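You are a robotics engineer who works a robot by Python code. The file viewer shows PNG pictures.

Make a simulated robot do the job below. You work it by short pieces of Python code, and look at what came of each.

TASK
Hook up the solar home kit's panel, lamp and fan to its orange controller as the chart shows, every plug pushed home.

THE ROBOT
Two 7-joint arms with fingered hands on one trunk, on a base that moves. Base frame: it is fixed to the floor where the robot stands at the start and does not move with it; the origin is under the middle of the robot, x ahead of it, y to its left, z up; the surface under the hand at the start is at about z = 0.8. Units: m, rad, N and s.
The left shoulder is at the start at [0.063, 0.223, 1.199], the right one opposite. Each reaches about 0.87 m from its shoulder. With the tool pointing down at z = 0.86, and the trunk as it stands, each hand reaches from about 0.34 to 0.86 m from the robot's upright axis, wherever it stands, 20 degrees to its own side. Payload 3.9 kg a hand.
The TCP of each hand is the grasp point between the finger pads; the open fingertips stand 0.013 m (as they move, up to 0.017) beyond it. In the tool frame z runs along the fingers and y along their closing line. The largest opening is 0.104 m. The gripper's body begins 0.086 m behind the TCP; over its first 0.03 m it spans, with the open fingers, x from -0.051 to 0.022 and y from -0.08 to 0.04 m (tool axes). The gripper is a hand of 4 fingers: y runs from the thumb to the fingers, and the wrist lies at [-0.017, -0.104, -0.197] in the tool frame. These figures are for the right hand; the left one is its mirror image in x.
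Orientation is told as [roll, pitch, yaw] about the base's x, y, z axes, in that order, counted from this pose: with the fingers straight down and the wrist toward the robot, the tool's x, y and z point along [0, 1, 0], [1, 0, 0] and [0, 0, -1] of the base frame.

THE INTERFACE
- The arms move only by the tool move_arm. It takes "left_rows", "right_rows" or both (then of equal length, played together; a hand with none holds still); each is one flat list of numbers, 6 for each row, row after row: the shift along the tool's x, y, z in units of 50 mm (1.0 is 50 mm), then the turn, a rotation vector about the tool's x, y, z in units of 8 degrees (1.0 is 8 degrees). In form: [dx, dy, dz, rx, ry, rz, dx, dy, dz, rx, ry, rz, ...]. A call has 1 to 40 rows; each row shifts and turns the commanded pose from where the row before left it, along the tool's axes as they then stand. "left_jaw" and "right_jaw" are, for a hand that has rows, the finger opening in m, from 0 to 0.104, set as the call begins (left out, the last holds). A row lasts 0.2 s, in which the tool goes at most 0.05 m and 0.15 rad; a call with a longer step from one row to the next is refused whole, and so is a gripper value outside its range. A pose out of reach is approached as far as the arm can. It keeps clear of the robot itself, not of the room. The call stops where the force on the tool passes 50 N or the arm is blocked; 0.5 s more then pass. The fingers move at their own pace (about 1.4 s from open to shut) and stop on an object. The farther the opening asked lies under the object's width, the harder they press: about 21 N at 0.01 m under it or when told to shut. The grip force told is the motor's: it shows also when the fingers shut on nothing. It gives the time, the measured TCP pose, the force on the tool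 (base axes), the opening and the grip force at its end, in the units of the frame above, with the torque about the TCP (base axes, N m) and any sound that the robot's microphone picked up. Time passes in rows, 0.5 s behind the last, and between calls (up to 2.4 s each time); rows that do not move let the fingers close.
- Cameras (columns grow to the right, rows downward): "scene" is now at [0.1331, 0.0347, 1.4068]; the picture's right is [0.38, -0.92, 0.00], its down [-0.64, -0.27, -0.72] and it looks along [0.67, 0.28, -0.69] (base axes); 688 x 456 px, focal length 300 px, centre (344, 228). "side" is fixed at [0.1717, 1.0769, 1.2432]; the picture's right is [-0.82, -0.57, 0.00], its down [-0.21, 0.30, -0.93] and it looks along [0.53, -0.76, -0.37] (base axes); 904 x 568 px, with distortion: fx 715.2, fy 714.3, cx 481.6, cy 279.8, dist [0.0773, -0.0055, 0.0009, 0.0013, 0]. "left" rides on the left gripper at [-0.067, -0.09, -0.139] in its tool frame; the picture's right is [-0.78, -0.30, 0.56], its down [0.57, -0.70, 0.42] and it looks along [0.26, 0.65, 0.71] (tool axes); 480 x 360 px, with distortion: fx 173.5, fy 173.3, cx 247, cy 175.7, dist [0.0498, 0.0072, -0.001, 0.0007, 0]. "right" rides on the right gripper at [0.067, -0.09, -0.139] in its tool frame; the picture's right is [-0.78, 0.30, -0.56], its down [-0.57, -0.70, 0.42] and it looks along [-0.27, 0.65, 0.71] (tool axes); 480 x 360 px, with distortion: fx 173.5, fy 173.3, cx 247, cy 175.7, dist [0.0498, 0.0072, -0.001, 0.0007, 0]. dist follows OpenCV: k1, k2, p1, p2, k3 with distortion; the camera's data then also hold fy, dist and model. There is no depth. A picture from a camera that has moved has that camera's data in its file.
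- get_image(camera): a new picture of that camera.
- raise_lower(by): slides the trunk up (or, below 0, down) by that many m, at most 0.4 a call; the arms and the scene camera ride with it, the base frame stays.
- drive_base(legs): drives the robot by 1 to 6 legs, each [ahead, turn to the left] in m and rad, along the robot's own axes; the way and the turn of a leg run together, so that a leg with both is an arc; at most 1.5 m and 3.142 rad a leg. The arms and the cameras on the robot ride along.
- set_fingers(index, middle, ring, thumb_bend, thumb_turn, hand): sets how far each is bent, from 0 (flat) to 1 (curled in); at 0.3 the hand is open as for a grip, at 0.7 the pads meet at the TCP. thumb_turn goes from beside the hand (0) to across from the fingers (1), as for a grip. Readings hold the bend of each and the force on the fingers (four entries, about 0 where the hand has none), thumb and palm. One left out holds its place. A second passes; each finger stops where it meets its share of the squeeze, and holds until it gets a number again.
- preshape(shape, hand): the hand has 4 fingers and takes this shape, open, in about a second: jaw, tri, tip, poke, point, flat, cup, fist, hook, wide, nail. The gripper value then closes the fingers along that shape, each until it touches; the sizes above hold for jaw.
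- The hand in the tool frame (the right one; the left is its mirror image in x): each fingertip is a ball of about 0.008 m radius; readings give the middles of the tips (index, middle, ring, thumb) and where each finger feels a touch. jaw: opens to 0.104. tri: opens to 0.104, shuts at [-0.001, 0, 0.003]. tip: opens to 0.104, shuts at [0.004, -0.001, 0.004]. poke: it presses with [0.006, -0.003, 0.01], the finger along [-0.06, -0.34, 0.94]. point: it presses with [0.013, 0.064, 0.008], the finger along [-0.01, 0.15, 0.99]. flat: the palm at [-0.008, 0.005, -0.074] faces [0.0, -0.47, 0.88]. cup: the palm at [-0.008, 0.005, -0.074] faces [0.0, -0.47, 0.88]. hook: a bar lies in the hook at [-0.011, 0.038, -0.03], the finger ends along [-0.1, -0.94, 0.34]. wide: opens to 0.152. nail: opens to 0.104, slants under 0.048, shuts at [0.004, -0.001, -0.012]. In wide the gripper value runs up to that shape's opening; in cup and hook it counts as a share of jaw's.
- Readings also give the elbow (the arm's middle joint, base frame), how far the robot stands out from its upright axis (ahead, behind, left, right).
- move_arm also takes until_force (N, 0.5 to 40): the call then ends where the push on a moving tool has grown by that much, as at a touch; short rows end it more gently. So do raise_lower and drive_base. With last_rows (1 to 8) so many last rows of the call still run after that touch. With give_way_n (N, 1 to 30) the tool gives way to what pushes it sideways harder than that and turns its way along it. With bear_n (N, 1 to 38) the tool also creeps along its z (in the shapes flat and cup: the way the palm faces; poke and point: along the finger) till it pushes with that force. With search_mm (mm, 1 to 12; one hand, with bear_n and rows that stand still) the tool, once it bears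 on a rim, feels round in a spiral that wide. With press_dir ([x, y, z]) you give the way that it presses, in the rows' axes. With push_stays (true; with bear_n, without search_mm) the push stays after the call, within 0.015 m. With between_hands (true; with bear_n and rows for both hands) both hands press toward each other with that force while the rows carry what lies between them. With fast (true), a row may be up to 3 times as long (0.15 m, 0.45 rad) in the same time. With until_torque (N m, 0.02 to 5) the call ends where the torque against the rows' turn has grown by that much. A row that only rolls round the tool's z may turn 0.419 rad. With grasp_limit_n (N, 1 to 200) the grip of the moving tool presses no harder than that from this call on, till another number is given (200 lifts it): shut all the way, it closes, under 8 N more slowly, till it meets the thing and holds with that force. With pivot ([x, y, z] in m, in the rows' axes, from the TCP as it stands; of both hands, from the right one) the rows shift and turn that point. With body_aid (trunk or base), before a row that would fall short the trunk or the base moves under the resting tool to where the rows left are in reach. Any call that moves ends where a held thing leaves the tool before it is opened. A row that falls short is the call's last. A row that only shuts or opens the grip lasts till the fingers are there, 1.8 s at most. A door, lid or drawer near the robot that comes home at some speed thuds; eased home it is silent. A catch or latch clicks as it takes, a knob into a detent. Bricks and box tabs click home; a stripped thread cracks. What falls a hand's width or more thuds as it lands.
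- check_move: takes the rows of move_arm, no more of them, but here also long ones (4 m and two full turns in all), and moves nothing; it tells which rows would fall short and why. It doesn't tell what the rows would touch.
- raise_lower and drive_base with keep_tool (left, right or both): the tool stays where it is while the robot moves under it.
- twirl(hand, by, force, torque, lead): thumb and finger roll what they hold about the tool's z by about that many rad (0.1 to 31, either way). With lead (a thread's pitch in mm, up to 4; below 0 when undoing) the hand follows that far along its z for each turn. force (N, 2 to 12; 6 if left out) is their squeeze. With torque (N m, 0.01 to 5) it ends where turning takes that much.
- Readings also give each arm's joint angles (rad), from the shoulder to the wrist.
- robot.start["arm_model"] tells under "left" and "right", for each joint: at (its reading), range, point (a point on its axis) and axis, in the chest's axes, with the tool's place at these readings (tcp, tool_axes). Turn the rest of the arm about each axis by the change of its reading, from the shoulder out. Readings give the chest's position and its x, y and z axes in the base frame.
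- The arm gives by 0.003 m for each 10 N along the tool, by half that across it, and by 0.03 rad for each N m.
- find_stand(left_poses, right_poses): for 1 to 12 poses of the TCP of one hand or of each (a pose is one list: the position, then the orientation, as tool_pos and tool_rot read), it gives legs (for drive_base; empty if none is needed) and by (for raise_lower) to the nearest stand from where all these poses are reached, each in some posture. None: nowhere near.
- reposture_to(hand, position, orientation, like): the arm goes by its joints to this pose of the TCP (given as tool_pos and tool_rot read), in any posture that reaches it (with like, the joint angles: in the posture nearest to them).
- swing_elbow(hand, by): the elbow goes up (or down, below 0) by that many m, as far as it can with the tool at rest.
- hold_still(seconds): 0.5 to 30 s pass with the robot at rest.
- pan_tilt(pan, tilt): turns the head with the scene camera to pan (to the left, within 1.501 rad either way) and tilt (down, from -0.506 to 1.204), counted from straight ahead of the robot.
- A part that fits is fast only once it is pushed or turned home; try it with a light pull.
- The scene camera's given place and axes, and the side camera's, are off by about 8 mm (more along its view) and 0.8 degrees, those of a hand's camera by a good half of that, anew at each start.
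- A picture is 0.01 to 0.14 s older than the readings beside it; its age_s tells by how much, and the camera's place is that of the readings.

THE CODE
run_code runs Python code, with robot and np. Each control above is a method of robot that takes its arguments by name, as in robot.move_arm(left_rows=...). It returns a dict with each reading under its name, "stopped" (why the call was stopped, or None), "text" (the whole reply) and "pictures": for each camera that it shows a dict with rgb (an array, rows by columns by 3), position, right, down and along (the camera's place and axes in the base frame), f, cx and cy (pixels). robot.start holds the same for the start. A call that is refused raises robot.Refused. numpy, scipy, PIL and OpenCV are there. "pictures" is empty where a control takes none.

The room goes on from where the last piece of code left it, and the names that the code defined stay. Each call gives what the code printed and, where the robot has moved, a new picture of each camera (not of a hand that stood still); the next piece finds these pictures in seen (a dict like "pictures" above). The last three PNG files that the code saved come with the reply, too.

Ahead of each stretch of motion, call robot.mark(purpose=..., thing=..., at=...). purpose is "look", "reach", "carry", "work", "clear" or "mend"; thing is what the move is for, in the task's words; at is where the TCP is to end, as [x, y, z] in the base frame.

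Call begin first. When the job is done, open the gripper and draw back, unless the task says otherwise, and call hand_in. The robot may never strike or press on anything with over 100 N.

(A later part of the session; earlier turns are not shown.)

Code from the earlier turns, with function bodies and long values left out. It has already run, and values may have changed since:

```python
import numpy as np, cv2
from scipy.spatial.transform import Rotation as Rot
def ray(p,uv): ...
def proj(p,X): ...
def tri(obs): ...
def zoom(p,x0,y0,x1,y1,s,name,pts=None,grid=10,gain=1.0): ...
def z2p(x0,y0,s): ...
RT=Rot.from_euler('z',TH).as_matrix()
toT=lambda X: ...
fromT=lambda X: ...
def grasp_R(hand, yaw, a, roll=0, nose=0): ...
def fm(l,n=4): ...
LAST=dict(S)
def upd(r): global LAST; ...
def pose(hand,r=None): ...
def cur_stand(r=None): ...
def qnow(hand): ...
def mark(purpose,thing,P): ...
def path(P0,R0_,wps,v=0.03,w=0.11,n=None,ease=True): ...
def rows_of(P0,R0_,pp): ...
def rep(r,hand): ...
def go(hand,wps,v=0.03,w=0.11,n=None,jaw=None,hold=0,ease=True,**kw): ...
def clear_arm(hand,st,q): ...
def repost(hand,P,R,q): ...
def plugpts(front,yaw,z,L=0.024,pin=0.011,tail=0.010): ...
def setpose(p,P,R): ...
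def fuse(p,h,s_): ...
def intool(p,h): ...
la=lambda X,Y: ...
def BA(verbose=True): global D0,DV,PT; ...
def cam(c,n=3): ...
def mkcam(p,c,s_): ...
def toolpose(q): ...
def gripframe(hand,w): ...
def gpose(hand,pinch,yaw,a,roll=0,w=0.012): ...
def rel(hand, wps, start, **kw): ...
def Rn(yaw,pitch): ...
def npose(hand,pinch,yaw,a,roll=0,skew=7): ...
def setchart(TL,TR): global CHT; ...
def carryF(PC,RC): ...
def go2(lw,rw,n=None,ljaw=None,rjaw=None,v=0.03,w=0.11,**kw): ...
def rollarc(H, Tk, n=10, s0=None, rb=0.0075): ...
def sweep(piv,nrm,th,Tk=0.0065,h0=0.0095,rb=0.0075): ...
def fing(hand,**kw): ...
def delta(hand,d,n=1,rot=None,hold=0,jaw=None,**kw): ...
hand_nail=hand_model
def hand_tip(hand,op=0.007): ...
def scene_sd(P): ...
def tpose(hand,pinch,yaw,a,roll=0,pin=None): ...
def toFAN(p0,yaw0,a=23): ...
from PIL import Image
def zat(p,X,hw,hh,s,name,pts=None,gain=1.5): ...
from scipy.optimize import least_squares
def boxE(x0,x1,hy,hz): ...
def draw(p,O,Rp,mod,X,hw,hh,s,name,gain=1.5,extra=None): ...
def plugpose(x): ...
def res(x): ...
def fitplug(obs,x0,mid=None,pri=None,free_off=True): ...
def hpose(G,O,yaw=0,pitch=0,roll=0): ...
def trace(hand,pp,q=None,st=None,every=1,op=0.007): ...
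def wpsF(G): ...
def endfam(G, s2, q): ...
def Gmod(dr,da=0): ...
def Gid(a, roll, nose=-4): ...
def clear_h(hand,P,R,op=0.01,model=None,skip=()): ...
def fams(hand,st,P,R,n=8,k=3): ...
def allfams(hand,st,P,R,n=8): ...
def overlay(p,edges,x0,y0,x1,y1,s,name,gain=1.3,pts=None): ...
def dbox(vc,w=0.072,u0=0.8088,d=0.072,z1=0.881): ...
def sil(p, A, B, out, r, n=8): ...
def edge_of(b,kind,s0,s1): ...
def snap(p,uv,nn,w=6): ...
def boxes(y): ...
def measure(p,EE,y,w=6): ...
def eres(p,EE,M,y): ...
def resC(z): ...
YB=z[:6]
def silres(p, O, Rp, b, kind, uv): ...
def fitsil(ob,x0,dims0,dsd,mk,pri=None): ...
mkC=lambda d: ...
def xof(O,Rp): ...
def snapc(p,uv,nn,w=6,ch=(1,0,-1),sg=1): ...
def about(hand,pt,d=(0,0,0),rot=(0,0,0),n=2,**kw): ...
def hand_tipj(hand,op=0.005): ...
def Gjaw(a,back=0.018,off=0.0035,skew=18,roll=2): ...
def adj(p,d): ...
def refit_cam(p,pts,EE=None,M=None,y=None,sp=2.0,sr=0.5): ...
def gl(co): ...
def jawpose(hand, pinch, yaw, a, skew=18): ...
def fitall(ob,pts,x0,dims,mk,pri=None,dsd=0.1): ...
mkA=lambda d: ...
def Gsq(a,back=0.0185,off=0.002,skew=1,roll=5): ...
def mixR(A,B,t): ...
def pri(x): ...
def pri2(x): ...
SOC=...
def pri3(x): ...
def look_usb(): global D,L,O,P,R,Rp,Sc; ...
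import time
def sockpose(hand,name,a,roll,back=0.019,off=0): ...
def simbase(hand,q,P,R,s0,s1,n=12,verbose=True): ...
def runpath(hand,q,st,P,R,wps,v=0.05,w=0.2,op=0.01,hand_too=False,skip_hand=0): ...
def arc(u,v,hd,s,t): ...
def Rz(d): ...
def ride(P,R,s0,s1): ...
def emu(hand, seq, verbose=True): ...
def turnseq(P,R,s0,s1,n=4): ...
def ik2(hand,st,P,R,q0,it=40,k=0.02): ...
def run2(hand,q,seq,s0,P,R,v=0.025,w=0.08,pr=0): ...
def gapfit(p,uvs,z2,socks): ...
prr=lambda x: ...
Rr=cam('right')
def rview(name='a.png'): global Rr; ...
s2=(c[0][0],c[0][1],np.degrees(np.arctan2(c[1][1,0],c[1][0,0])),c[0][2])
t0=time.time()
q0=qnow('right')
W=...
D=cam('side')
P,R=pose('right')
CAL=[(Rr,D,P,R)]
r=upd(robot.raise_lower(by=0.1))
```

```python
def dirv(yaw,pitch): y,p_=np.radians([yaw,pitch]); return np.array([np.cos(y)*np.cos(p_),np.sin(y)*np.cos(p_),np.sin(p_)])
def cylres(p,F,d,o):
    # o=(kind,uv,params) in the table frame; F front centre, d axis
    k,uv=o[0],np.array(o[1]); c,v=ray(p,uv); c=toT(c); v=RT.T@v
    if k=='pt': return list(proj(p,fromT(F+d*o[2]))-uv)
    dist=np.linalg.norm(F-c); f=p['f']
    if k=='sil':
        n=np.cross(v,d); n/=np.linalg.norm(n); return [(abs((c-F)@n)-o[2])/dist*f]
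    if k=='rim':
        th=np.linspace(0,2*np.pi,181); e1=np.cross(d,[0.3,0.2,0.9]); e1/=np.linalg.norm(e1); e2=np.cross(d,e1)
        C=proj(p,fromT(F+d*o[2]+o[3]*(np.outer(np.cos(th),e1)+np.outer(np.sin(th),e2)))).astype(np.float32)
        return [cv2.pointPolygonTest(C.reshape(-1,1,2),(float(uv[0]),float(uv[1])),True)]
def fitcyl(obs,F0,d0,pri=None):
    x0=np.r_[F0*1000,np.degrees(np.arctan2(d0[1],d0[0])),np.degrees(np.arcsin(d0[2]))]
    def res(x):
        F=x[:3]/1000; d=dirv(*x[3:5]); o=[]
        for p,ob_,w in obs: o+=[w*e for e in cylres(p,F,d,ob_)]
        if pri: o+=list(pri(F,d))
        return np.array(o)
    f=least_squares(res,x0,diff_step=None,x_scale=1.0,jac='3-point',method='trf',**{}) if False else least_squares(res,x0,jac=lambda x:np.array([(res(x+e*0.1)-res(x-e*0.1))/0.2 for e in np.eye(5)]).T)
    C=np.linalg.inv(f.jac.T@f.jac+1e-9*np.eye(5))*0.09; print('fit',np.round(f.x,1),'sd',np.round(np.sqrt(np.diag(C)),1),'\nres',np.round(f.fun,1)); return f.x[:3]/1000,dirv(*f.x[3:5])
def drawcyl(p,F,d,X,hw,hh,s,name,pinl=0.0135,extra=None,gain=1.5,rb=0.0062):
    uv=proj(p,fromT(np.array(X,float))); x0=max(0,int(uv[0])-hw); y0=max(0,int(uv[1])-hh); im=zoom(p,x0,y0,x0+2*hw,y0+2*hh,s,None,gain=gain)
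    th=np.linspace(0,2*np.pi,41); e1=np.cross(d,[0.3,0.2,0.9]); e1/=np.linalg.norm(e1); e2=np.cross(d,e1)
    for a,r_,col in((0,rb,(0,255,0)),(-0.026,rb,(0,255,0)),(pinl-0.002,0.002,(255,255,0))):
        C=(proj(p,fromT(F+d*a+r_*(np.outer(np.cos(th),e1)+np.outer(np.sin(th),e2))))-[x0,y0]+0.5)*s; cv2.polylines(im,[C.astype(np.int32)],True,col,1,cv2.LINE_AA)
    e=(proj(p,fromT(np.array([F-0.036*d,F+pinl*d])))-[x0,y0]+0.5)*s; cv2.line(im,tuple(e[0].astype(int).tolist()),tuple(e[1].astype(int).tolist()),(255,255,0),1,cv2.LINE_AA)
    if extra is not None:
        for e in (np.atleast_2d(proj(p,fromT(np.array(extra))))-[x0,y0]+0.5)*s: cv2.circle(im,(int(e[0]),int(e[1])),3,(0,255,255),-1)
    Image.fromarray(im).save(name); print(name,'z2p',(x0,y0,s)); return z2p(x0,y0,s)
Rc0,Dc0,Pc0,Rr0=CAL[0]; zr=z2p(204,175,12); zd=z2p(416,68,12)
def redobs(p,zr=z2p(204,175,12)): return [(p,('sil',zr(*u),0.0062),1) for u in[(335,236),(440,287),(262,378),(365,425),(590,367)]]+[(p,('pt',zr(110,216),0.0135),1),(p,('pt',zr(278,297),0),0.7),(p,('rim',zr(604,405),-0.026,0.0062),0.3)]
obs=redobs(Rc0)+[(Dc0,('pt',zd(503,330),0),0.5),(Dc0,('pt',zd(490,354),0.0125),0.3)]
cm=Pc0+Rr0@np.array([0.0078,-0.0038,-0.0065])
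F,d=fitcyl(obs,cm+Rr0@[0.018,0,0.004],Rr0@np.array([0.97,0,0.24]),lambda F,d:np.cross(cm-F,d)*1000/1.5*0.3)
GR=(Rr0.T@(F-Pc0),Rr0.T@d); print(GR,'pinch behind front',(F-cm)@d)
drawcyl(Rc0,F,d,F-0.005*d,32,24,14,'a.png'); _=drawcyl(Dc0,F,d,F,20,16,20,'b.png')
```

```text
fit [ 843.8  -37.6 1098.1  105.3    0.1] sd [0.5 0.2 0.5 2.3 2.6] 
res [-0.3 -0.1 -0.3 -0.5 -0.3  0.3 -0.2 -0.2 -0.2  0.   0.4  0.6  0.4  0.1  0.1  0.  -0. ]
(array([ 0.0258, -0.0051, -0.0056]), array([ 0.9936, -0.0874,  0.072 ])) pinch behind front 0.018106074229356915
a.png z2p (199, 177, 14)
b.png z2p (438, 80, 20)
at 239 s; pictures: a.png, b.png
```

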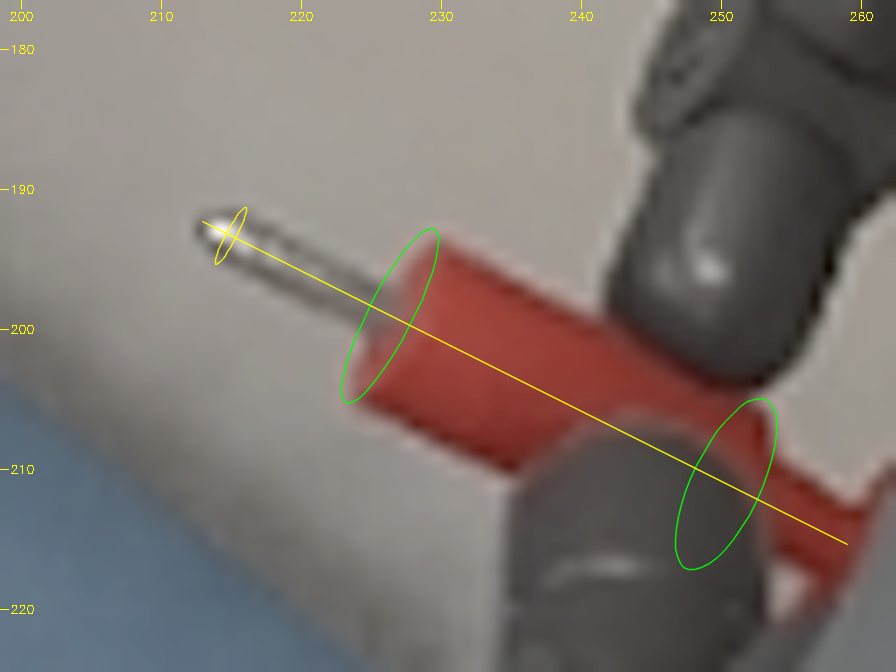

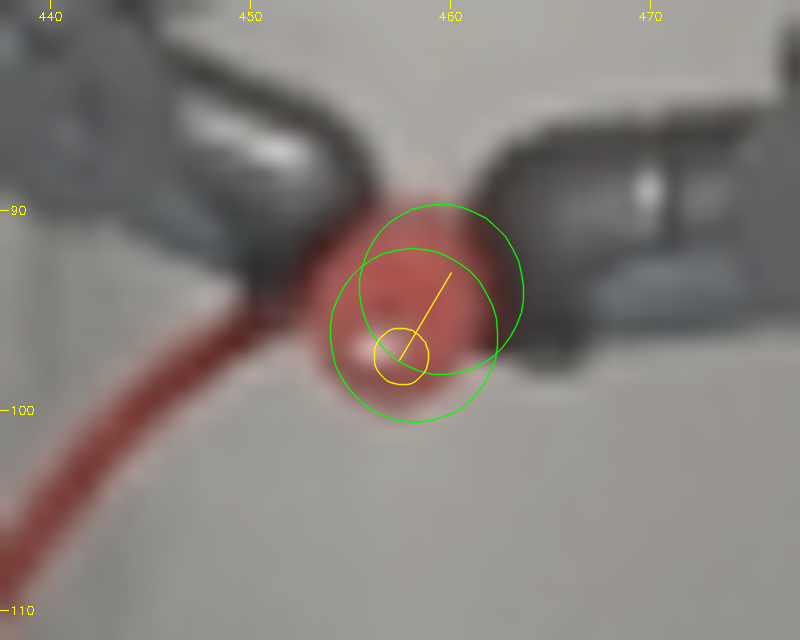

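```python
def rpose(G,F,yaw=0,pitch=0,roll=0):
    d=G[1]/np.linalg.norm(G[1]); y=np.array([0,1.,0]); y=y-d*(y@d); y/=np.linalg.norm(y); A=np.c_[d,y,np.cross(d,y)]
    B=Rot.from_euler('ZYX',np.radians([yaw,-pitch,roll])).as_matrix()@np.diag([1.,-1,-1]); R=B@A.T
    return np.array(F,float)-R@G[0],R
def hand_nsq(hand,op=0.01):
    m=hand_nail(hand,op); t=m['thumb'].copy(); t[:,0]+=(1 if hand=='right' else -1)*np.interp(t[:,2],[-0.095,-0.055,-0.02],[0.002,0.005,0.0068]); m['thumb']=t; return m
hand_model=hand_nsq
for nm in('LAMP','L2','SUN','OUT'):
    for ro in(-15,0,15): print(nm,ro,fm(clear_h('right',*rpose(GR,SOC[nm],0,0,ro),0.008,hand_nsq),4))
P,R=pose('right'); c=cur_stand(); s3=(c[0][0],c[0][1],np.degrees(np.arctan2(c[1][1,0],c[1][0,0])),c[0][2]); print(s3)
Pa=np.array([0.787,0.02,1.37])
qa,*_=run2('right',qnow('right'),[(s3,Pa,R)],s3,P,R,pr=1)
for h4,ahead in((80,0.20),(80,0.24),(75,0.2)):
    s4=(s3[0]+ahead*np.cos(np.radians(h4)),s3[1]+ahead*np.sin(np.radians(h4)),h4,s3[3])
    P4,R4=ride(Pa,R,s3,s4); print('=====',np.round(s4,3),P4)
    lay=[(np.array([0.69,0.575,1.27]),grasp_R('right',115,5,-10)),(np.array([0.69,0.49,1.19]),grasp_R('right',95,5,-8)),(np.array([0.705,0.36,1.06]),grasp_R('right',50,5,-3)),(np.array([0.725,0.25,0.94]),grasp_R('right',12,4,0)),rpose(GR,SOC['LAMP']-[0.03,0,-0.003]),rpose(GR,SOC['LAMP']+[0.006,0,0])]
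    run2('right',qa,[(s4,*w) for w in lay],s4,P4,R4,pr=1)
    print([fm(clear_h('right',*w,0.008,hand_nsq),1) for w in path(P4,R4,lay[:-1],0.04,0.2)][-9:])
```

```text
LAMP -15 thumb/lamp 7 index/lamp 10 curl/lamp 29 thumb/ctl 33
LAMP 0 thumb/lamp 7 index/lamp 10 curl/lamp 29 palm/lamp 30
LAMP 15 cam/lamp 4 thumb/lamp 7 index/lamp 10 palm/lamp 20
L2 -15 thumb/ctl 6 index/ctl 10 curl/ctl 28 index/lamp 32
L2 0 thumb/ctl 6 index/ctl 10 index/lamp 24 curl/ctl 29
L2 15 thumb/ctl 6 index/ctl 10 index/lamp 19 curl/ctl 29
SUN -15 thumb/ctl 6 index/ctl 9 cam/panel 13 curl/ctl 28
SUN 0 thumb/ctl 6 index/ctl 9 curl/ctl 28 cam/panel 30
SUN 15 thumb/ctl 6 index/ctl 9 curl/ctl 28 palm/ctl 29
OUT -15 thumb/panel 5 index/panel 9 cam/panel 25 curl/panel 27
OUT 0 thumb/panel 5 index/panel 9 curl/panel 27 cam/panel 29
OUT 15 thumb/panel 5 index/panel 8 curl/panel 28 palm/panel 28
(np.float64(0.18837088449166078), np.float64(-0.027139268152059373), np.float64(44.79363708540486), np.float64(1.4819999999999998))
0 [ 1.39  2.23 -1.3   2.38 -2.07  1.08 -1.62] (0.052, 'elbow/wall') [ 0.54 -0.36  1.6 ] min so far (0.0344, 'elbow/wall', 0) 0.13 0.08
===== [ 0.223  0.17  80.     1.482] [0.6851 0.5535 1.37  ]
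0 [ 1.27  1.84 -1.39  2.23 -2.26  1.34 -1.29] (0.2193, 'upper/chart') [0.73 0.21 1.58] min so far (0.1758, 'elbow/chart', 0) 0.15 0.08
1 [ 1.13  1.79 -1.5   2.31 -2.34  1.51 -0.84] (0.2136, 'upper/chart') [0.74 0.22 1.56] min so far (0.1758, 'elbow/chart', 0) 0.15 0.09
2 [ 0.85  1.63 -1.64  2.07 -2.15  1.46 -0.15] (0.2005, 'upper/chart') [0.74 0.24 1.51] min so far (0.1758, 'elbow/chart', 0) 0.15 0.09
3 [ 0.56  1.49 -1.7   1.66 -1.84  1.07  0.12] (0.1608, 'hous/chart') [0.74 0.23 1.45] min so far (0.1608, 'hous/chart', 3) 0.15 0.09
4 [ 0.32  1.24 -1.67  1.16 -1.52  0.86 -0.03] (0.0558, 'hous/lamp') [0.72 0.22 1.37] min so far (0.0558, 'hous/lamp', 4) 0.15 0.12
5 [ 0.29  1.22 -1.64  1.03 -1.44  0.87 -0.18] (0.0413, 'hous/lamp') [0.72 0.21 1.36] min so far (0.0413, 'hous/lamp', 5) 0.15 0.12
['curl/chart 145', 'curl/chart 113', 'curl/chart 86', 'curl/chart 67', 'curl/chart 56', 'curl/chart 56', 'index/lamp 49', 'thumb/lamp 42', 'thumb/lamp 37']
===== [ 0.23   0.209 80.     1.482] [0.692  0.5929 1.37  ]
0 [ 1.26  1.97 -1.4   2.36 -2.27  1.33 -1.26] (0.226, 'elbow/chart') [0.73 0.21 1.59] min so far (0.1882, 'elbow/chart', 0) 0.12 0.08
1 [ 1.1   1.89 -1.53  2.43 -2.38  1.5  -0.79] (0.2238, 'upper/chart') [0.74 0.23 1.57] min so far (0.1882, 'elbow/chart', 0) 0.08 0.1
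2 [ 0.84  1.69 -1.7   2.17 -2.21  1.42 -0.08] (0.2151, 'upper/chart') [0.75 0.26 1.52] min so far (0.1882, 'elbow/chart', 0) 0.08 0.1
3 [ 0.55  1.52 -1.77  1.72 -1.89  1.    0.17] (0.1604, 'hous/chart') [0.75 0.26 1.46] min so far (0.1604, 'hous/chart', 3) 0.08 0.1
4 [ 0.3   1.27 -1.75  1.21 -1.52  0.76 -0.01] (0.0563, 'hous/lamp') [0.73 0.25 1.38] min so far (0.0563, 'hous/lamp', 4) 0.08 0.12
5 [ 0.26  1.26 -1.71  1.08 -1.43  0.77 -0.16] (0.0416, 'hous/lamp') [0.73 0.24 1.37] min so far (0.0416, 'hous/lamp', 5) 0.08 0.12
['curl/chart 145', 'curl/chart 113', 'curl/chart 86', 'curl/chart 67', 'curl/chart 56', 'curl/chart 56', 'index/lamp 49', 'thumb/lamp 42', 'thumb/lamp 37']
===== [ 0.24   0.166 75.     1.482] [0.7338 0.508  1.37  ]
0 [ 1.3   1.64 -1.36  2.18 -2.28  1.43 -1.28] (0.1965, 'upper/chart') [0.76 0.22 1.56] min so far (0.1789, 'elbow/chart', 0) 0.15 0.1
1 [ 1.15  1.6  -1.45  2.26 -2.34  1.61 -0.84] (0.1927, 'upper/chart') [0.76 0.22 1.54] min so far (0.1789, 'elbow/chart', 0) 0.15 0.1
2 [ 0.84  1.49 -1.54  2.05 -2.17  1.57 -0.16] (0.1831, 'upper/chart') [0.77 0.22 1.48] min so far (0.1789, 'elbow/chart', 0) 0.15 0.1
3 [ 0.54  1.4  -1.56  1.67 -1.91  1.21  0.13] (0.1582, 'upper/chart') [0.76 0.19 1.43] min so far (0.1582, 'upper/chart', 3) 0.15 0.1
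4 [ 0.33  1.2  -1.55  1.19 -1.69  0.98  0.03] (0.057, 'hous/lamp') [0.74 0.18 1.36] min so far (0.057, 'hous/lamp', 4) 0.15 0.11
5 [ 0.32  1.18 -1.53  1.07 -1.63  0.98 -0.1 ] (0.0426, 'hous/lamp') [0.74 0.18 1.36] min so far (0.0426, 'hous/lamp', 5) 0.15 0.11
['curl/chart 153', 'curl/chart 120', 'curl/chart 91', 'curl/chart 69', 'curl/chart 57', 'curl/chart 56', 'index/lamp 50', 'thumb/lamp 42', 'thumb/lamp 37']
at 239 s; pictures: none, as the robot has not moved
```

```python
mark('carry','red lead\'s plug',np.array([0.685,0.55,1.37]))
r=go('right',[(Pa,R)],n=7)
r=upd(robot.drive_base(legs=[[0,float(np.radians(35))],[0.2,0]])); rep(r,'right')
c=cur_stand(); s4=(c[0][0],c[0][1],np.degrees(np.arctan2(c[1][1,0],c[1][0,0])),c[0][2]); print(s4); zr=rview()
```

```text
t 241.9 stopped None right P [0.7872 0.0212 1.3702] F [-0.9  0.2 -0.1] M [ 0.05 -0.    0.03] open 0.0065 grip 14.0 q [1.374, 2.231, -1.281, 2.375, -2.058, 1.068, -1.627] elbow [ 0.537 -0.354  1.601] ff [14.3, 0.0, 0.0, 0.1, 14.4, 0.0]
   ['right_touch: [[0.009, 0.0026, -0.0066], -, -, [0.005, -0.0097, -0.0067]]', "right joints allow a turn about the tool's z of: [5.585, -0.524]"]
t 246.0 stopped None right P [0.6892 0.5527 1.3697] F [-0.8 -0.4 -0.2] M [ 0.01 -0.01 -0.02] open 0.0064 grip 13.7 q [1.37, 2.229, -1.279, 2.377, -2.061, 1.068, -1.623] elbow [0.697 0.103 1.603] ff [13.9, 0.0, 0.1, 0.0, 13.7, 0.1]
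   ['right_touch: [[0.0089, 0.0027, -0.0077], -, -, [0.0064, -0.0093, -0.007]]']
(np.float64(0.224388546735463), np.float64(0.17130008783986925), np.float64(79.5825990459725), np.float64(1.4794999999999998))
at 248 s; pictures: scene, right, left, side, a.png
```

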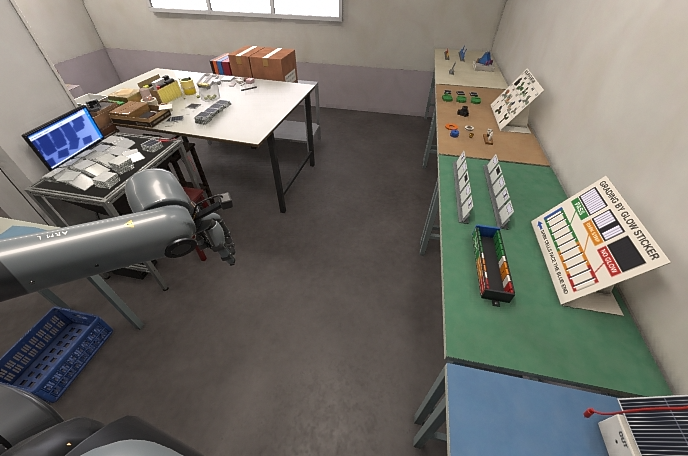

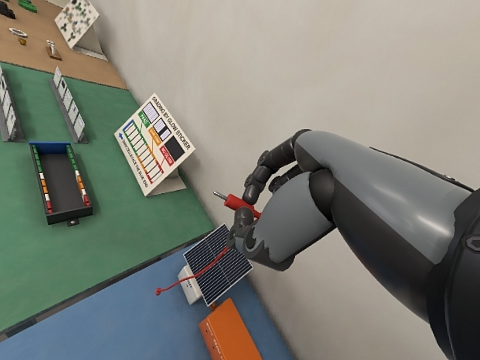

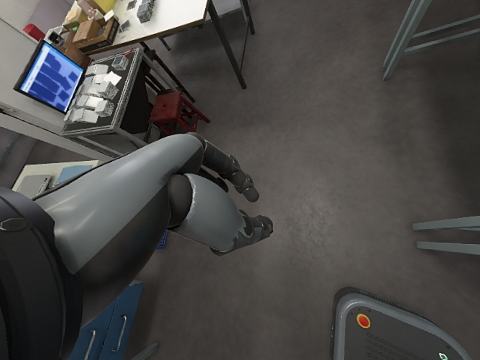

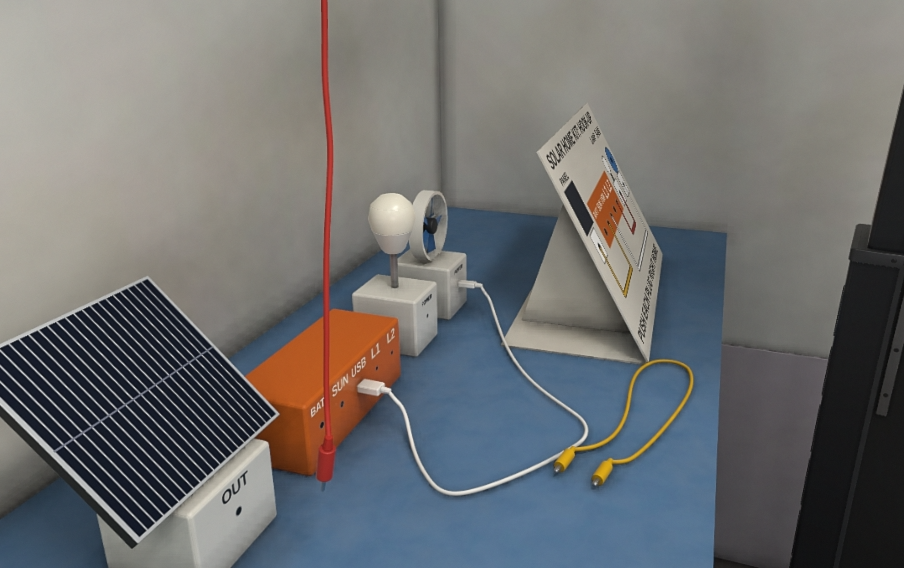

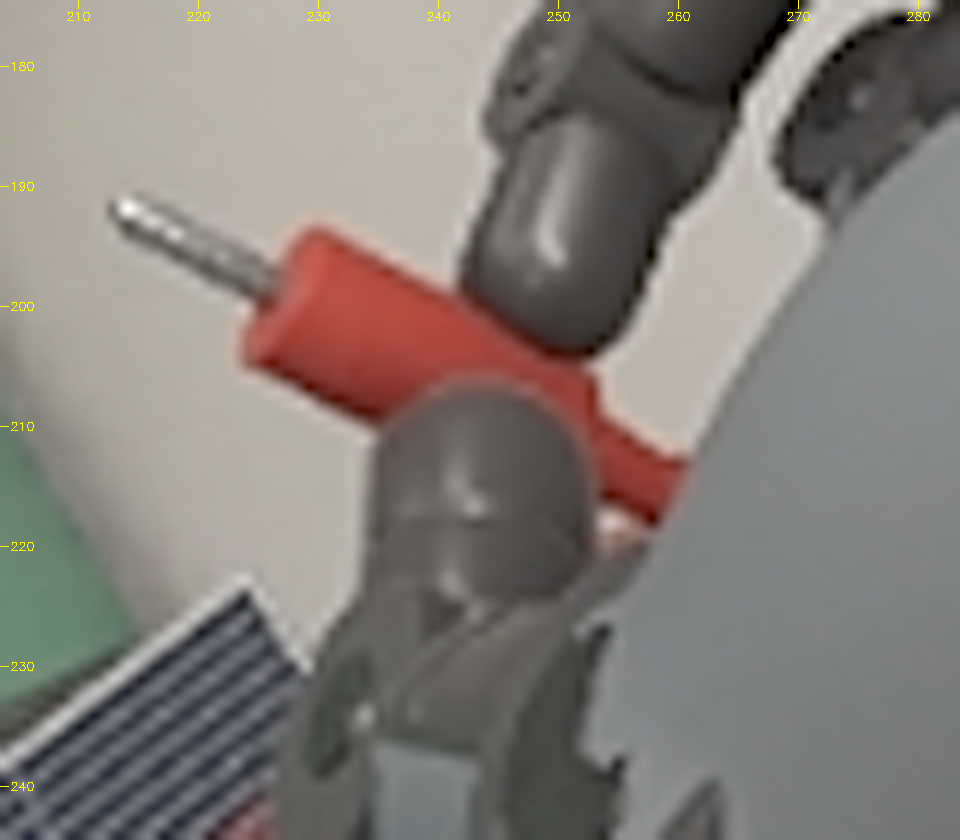

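```python
mark('look','red lead\'s loose plug',pose('right')[0])
r=upd(robot.pan_tilt(pan=-1.1,tilt=0.95))
def redtip(p):
    im=p['rgb'].astype(int); m=(im[...,0]-im[...,1]>70)&(im[...,1]-im[...,2]<18)&(im[...,0]>110); return m
for i in range(3):
    p=cam('side',1); m=redtip(p); ys,xs=np.nonzero(m[300:]); k=ys>ys.max()-8; print(LAST['time_s'],xs[k].mean(),ys.max()+300)
```

```text
250.8 357.38461538461536 444
250.8 358.88461538461536 442
250.8 358.9 442
at 252 s; pictures: scene, side
```

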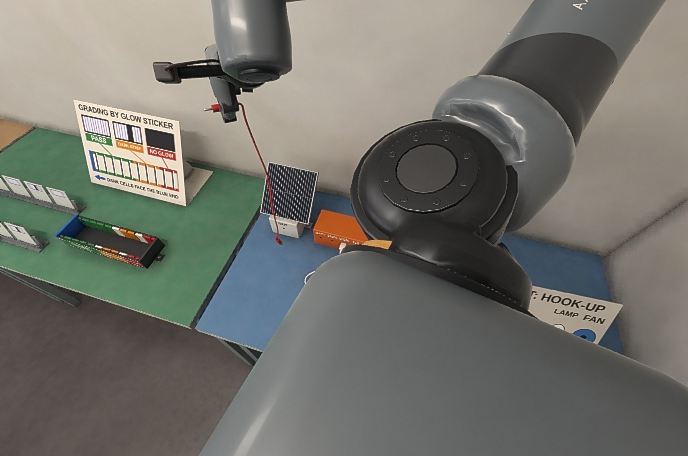

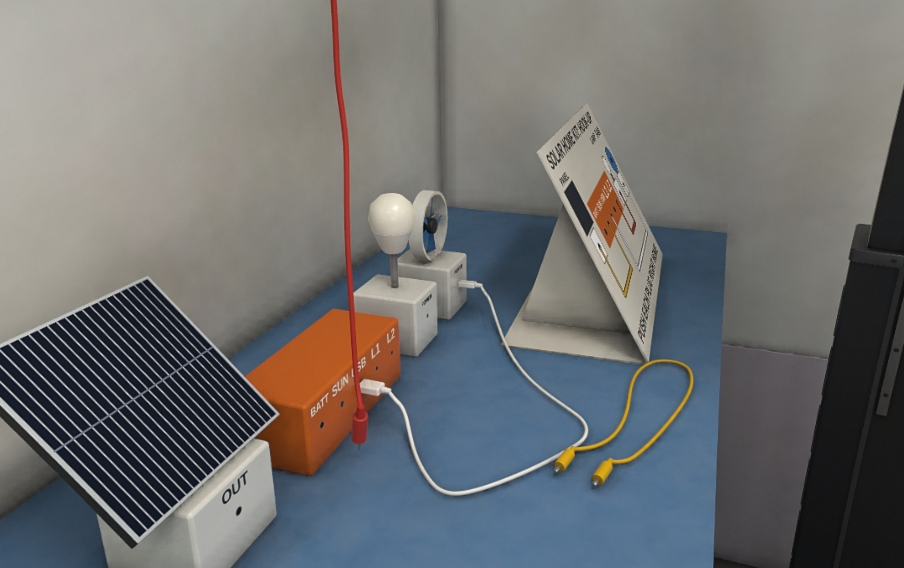

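```python
Sc=cam('scene',1); D=cam('side',1); P,R=pose('right')
X,e=tri([(Sc,(281,244)),(D,(359,450))]); print(toT(X),e,P)
c=cur_stand(); s4=(c[0][0],c[0][1],np.degrees(np.arctan2(c[1][1,0],c[1][0,0])),c[0][2])
lay=[(np.array([0.682,0.595,1.29]),grasp_R('right',118,5,-12)),(np.array([0.683,0.585,1.255]),grasp_R('right',115,5,-10)),(np.array([0.688,0.50,1.185]),grasp_R('right',95,5,-8)),(np.array([0.705,0.37,1.06]),grasp_R('right',50,5,-3)),(np.array([0.728,0.255,0.945]),grasp_R('right',12,4,0)),rpose(GR,SOC['LAMP']-[0.036,-0.01,-0.018]),rpose(GR,SOC['LAMP']-[0.0235,0,0])]
run2('right',qnow('right'),[(s4,*w) for w in lay],s4,P,R,pr=1)
pp=path(P,R,lay,0.025,0.1); print(len(pp),robot.check_move(right_rows=rows_of(P,R,pp))['text'].split('\n')[0])
```

```text
[0.7196 0.5487 0.8978] [0.0010604514004885514, 0.001060451400488731] [0.6885 0.55   1.3699]
0 [ 1.28  1.79 -1.32  2.2  -2.26  1.37 -1.34] (0.2198, 'upper/chart') [0.74 0.22 1.57] min so far (0.1802, 'elbow/chart', 0) 0.16 0.11
1 [ 1.23  1.75 -1.36  2.19 -2.3   1.37 -1.26] (0.219, 'upper/chart') [0.74 0.23 1.56] min so far (0.1802, 'elbow/chart', 0) 0.16 0.11
2 [ 1.1   1.73 -1.45  2.27 -2.34  1.53 -0.84] (0.2118, 'upper/chart') [0.74 0.23 1.55] min so far (0.1802, 'elbow/chart', 0) 0.16 0.11
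3 [ 0.82  1.6  -1.57  2.05 -2.15  1.49 -0.17] (0.1965, 'upper/chart') [0.75 0.24 1.5 ] min so far (0.1802, 'elbow/chart', 0) 0.16 0.11
4 [ 0.53  1.5  -1.63  1.66 -1.84  1.11  0.1 ] (0.1672, 'hous/chart') [0.75 0.22 1.45] min so far (0.1672, 'hous/chart', 4) 0.16 0.11
5 [ 0.33  1.29 -1.62  1.24 -1.58  0.91  0.02] (0.0744, 'hous/lamp') [0.73 0.21 1.38] min so far (0.0744, 'hous/lamp', 5) 0.16 0.11
6 [ 0.29  1.23 -1.62  1.13 -1.54  0.88 -0.06] (0.0513, 'hous/lamp') [0.72 0.21 1.37] min so far (0.0513, 'hous/lamp', 6) 0.16 0.11
32 every row is in reach
at 252 s; pictures: scene, side
```

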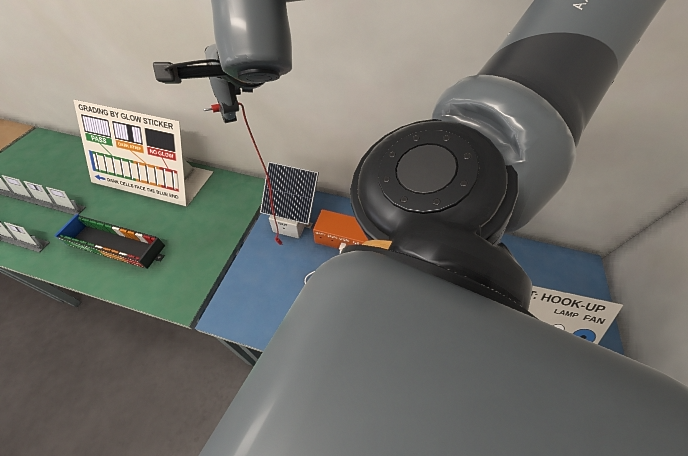

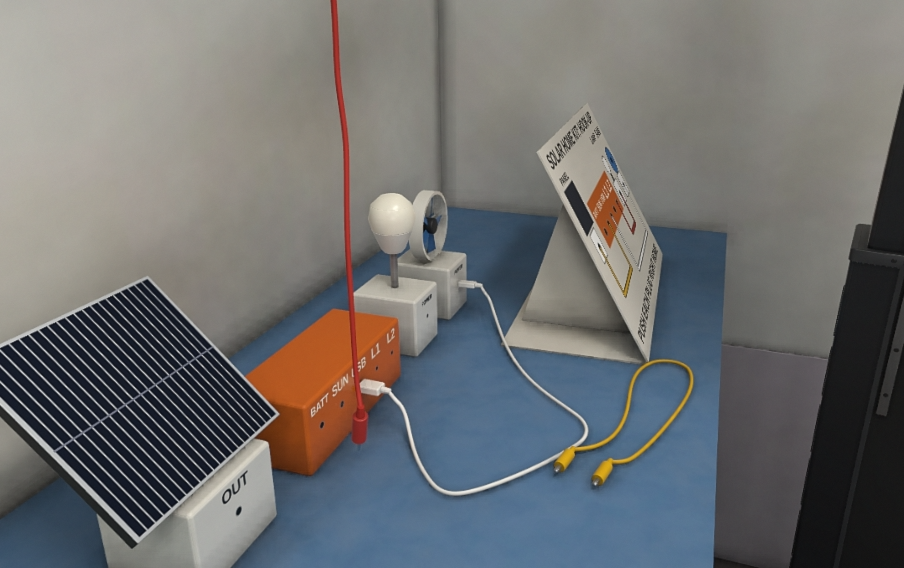

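```python
lay[0]=(np.array([0.675,0.60,1.30]),lay[0][1]); lay[1]=(np.array([0.677,0.575,1.255]),lay[1][1]); lay[2]=(np.array([0.685,0.495,1.185]),lay[2][1])
mark('carry','red lead\'s plug',lay[-1][0])
r=go('right',lay[:4],v=0.018,w=0.09); print(clear_arm('right',cur_stand(),qnow('right'))); zr=rview()
```

```text
t 257.4 stopped None right P [0.7049 0.3701 1.0605] F [-0.3 -0.  -0.9] M [-0.03 -0.02  0.  ] open 0.0064 grip 13.9 q [0.805, 1.599, -1.553, 2.04, -2.147, 1.487, -0.169] elbow [0.745 0.238 1.498] ff [14.0, 0.0, 0.0, 0.0, 13.7, 0.0]
   ['right_touch: [[0.0093, 0.002, -0.007], -, -, [0.0062, -0.0086, -0.0072]]', "right joints allow a turn about the tool's z of: [3.316, -1.047]"]
(0.1978, 'upper/chart')
at 257 s; pictures: scene, right, side, a.png
```

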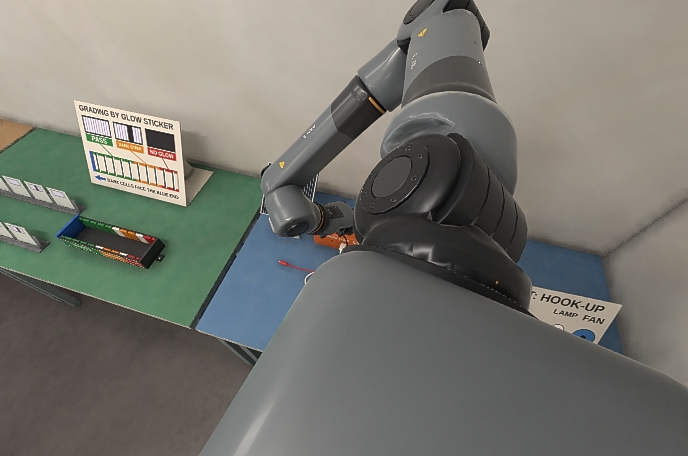

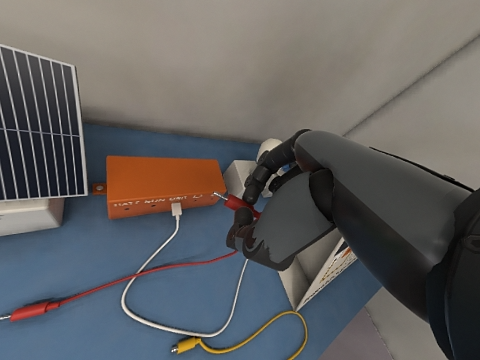

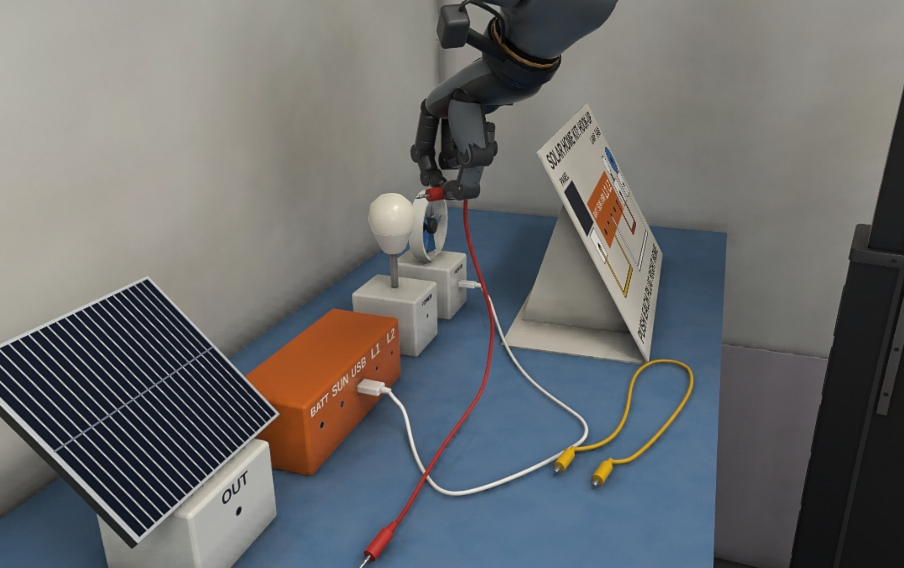

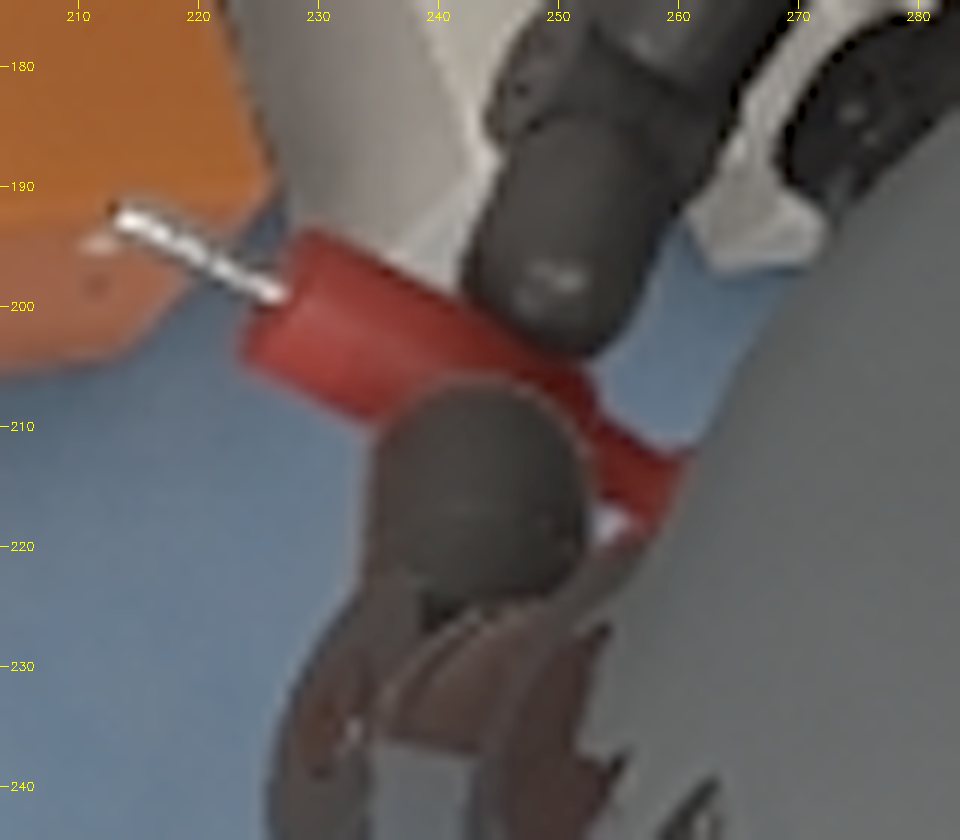

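```python
D=cam('side'); P,R=pose('right'); CAL.append((Rr,D,P,R))
F,d=P+R@GR[0],R@GR[1]; zd=drawcyl(D,F,d,F,30,20,16,'b.png')
r=go('right',lay[4:],v=0.018,w=0.09,hold=1); print(clear_arm('right',cur_stand(),qnow('right')))
Rr=cam('right'); D=cam('side'); P,R=pose('right'); F,d=P+R@GR[0],R@GR[1]; print(F,d); CAL.append((Rr,D,P,R))
zd2=drawcyl(D,F,d,F+0.008*d,22,16,22,'c.png',extra=[SOC['LAMP']]); zr=drawcyl(Rr,F,d,F,45,35,11,'a.png',extra=[SOC['LAMP']])
```

```text
b.png z2p (398, 176, 16)
t 261.5 stopped None right P [0.7598 0.1856 0.8378] F [ 0.3 -0.2  0.8] M [0.01 0.02 0.  ] open 0.0064 grip 14.5 q [0.293, 1.243, -1.613, 1.141, -1.541, 0.883, -0.065] elbow [0.724 0.21  1.366] ff [14.2, 0.0, 0.0, 0.1, 13.6, 0.0]
   ['right_touch: [[0.0094, 0.0016, -0.0074], -, -, [0.0071, -0.0096, -0.0074]]', "right joints allow a turn about the tool's z of: [4.014, -1.571]"]
(0.0515, 'hous/lamp')
[0.7856 0.1886 0.8451] [ 1.      0.004  -0.0041]
c.png z2p (415, 301, 22)
a.png z2p (180, 165, 11)
at 262 s; pictures: scene, right, side, b.png, c.png, a.png
```

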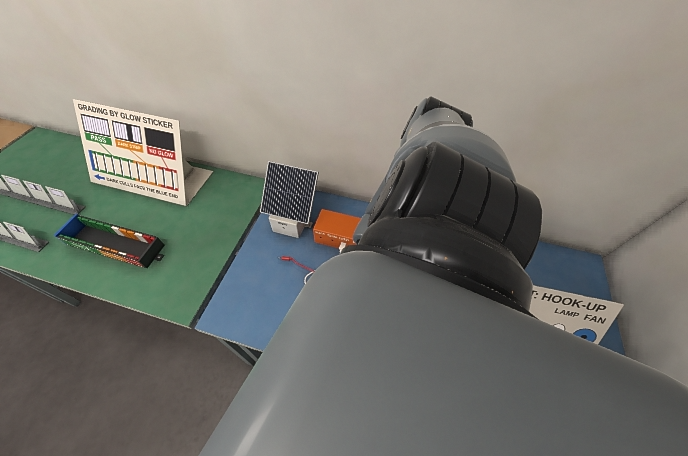

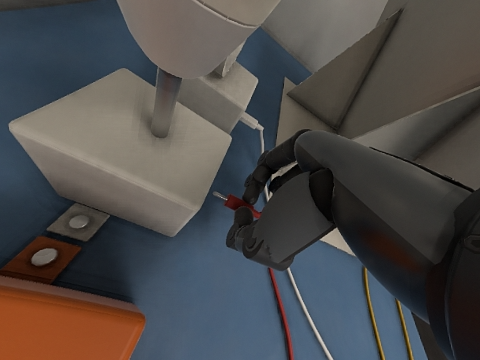

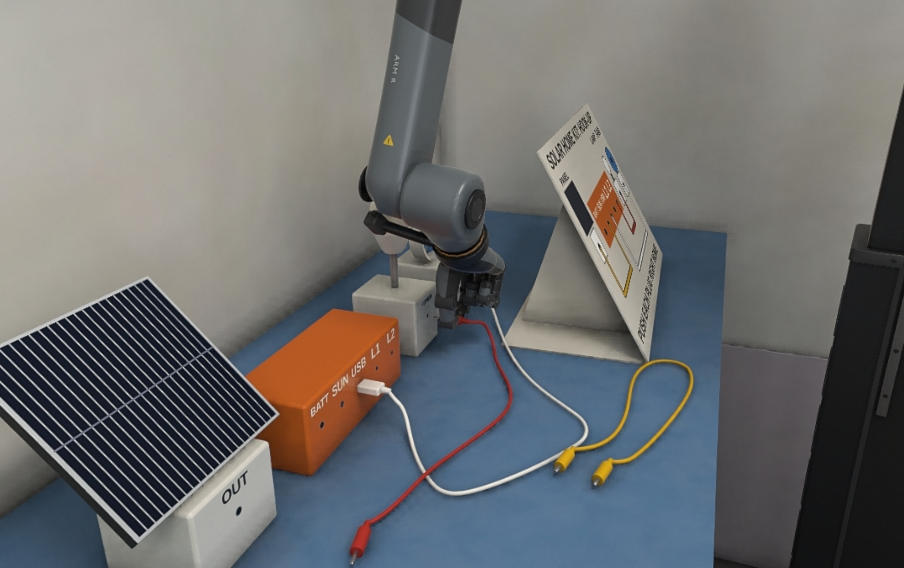

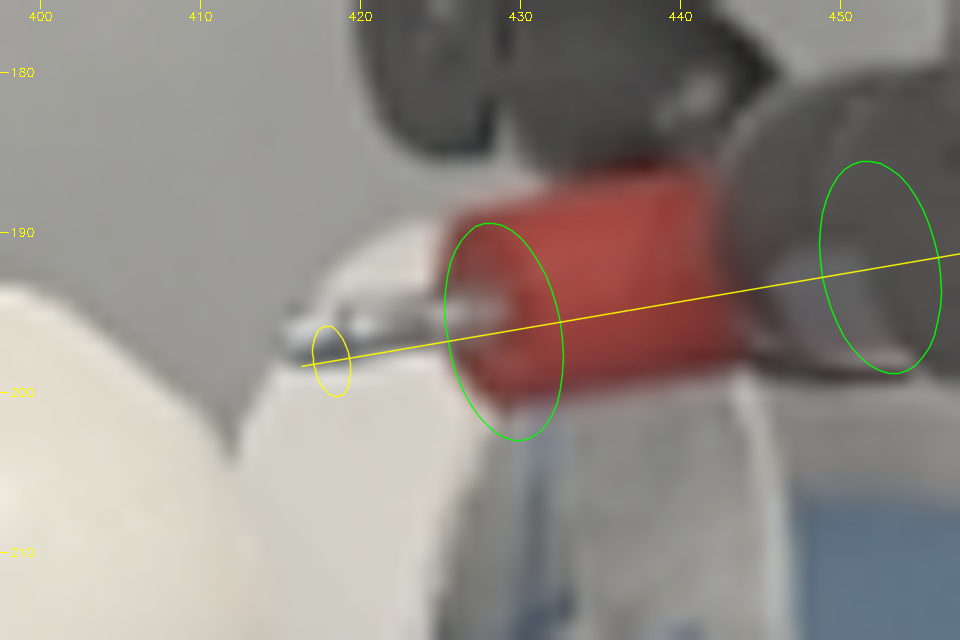

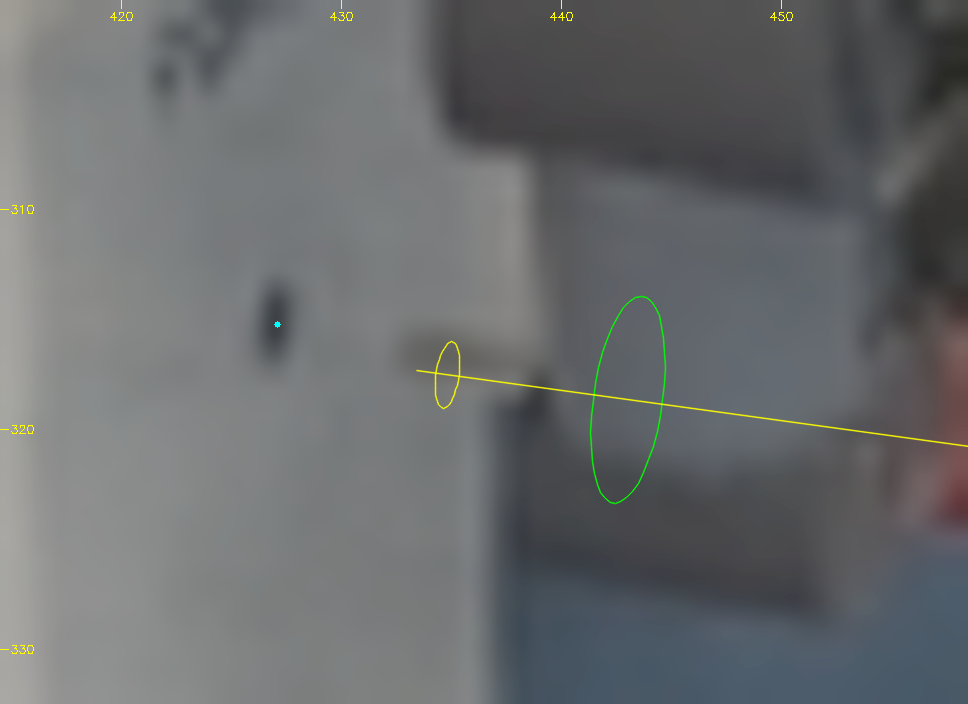

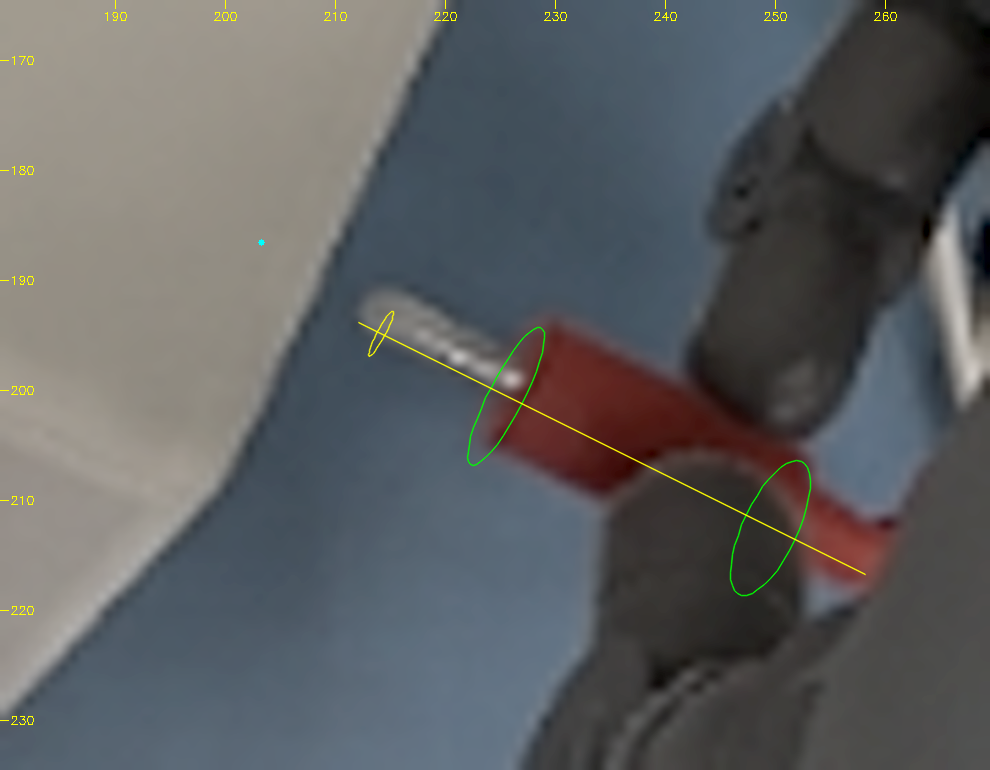

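```python
EEr=[('lamp','-*+',0.155,0.218),('lamp','-+*',0.808,0.874),('lamp','*+-',0.815,0.835),('lamp','*+-',0.86,0.872),('fan','-*+',0.035,0.095),('lamp','*-+',0.813,0.822)]
def showedges(p,EE,M,x0,y0,x1,y1,s,name):
    im=zoom(p,x0,y0,x1,y1,s,None,gain=1.4)
    for (b,k,s0,s1),m in zip(EE,M):
        uv,nn=sil(p,*edge_of(boxes(YB)[b],k,s0,s1))
        for e in (uv-[x0,y0]+0.5)*s: cv2.circle(im,(int(e[0]),int(e[1])),2,(255,0,0),-1)
        for e in (m-[x0,y0]+0.5)*s: cv2.circle(im,(int(e[0]),int(e[1])),2,(0,255,0),-1)
    Image.fromarray(im).save(name)
M=measure(Rr,EEr,YB,w=4); print([np.round(e,1) for e in eres(Rr,EEr,M,YB)])
showedges(Rr,EEr,M,20,50,270,250,4,'a.png')
D=cam('side',8); g=D['rgb'].astype(float); x0,y0=421,308; w=g[y0:y0+16,x0:x0+22]; w=(w-w.mean((0,1)))*5+128
Image.fromarray(cv2.resize(np.clip(w,0,255).astype(np.uint8),None,fx=40,fy=40,interpolation=cv2.INTER_CUBIC)).save('b.png')
```

```text
[array([1.5, 1.5, 1.7, 1.7, 1.7, 1.8, 1.9, 1.8]), array([0.7, 0.8, 0.8, 1. , 1. , 1. , 1.1, 1.2]), array([-0.8, -0.7, -1. , -0.9, -0.9, -1.1, -0.9, -1. ]), array([-1.1, -1.3, -1.4, -1.5, -1.7, -1.3, -1.5, -1.5]), array([1.2, 1.2, 1.3, 1.3, 1.3, 1.3, 1.4, 1.2]), array([0.2, 0.2, 0.2, 0.2, 0.3, 0.3, 0.3, 0.3])]
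at 262 s; pictures: a.png, b.png
```

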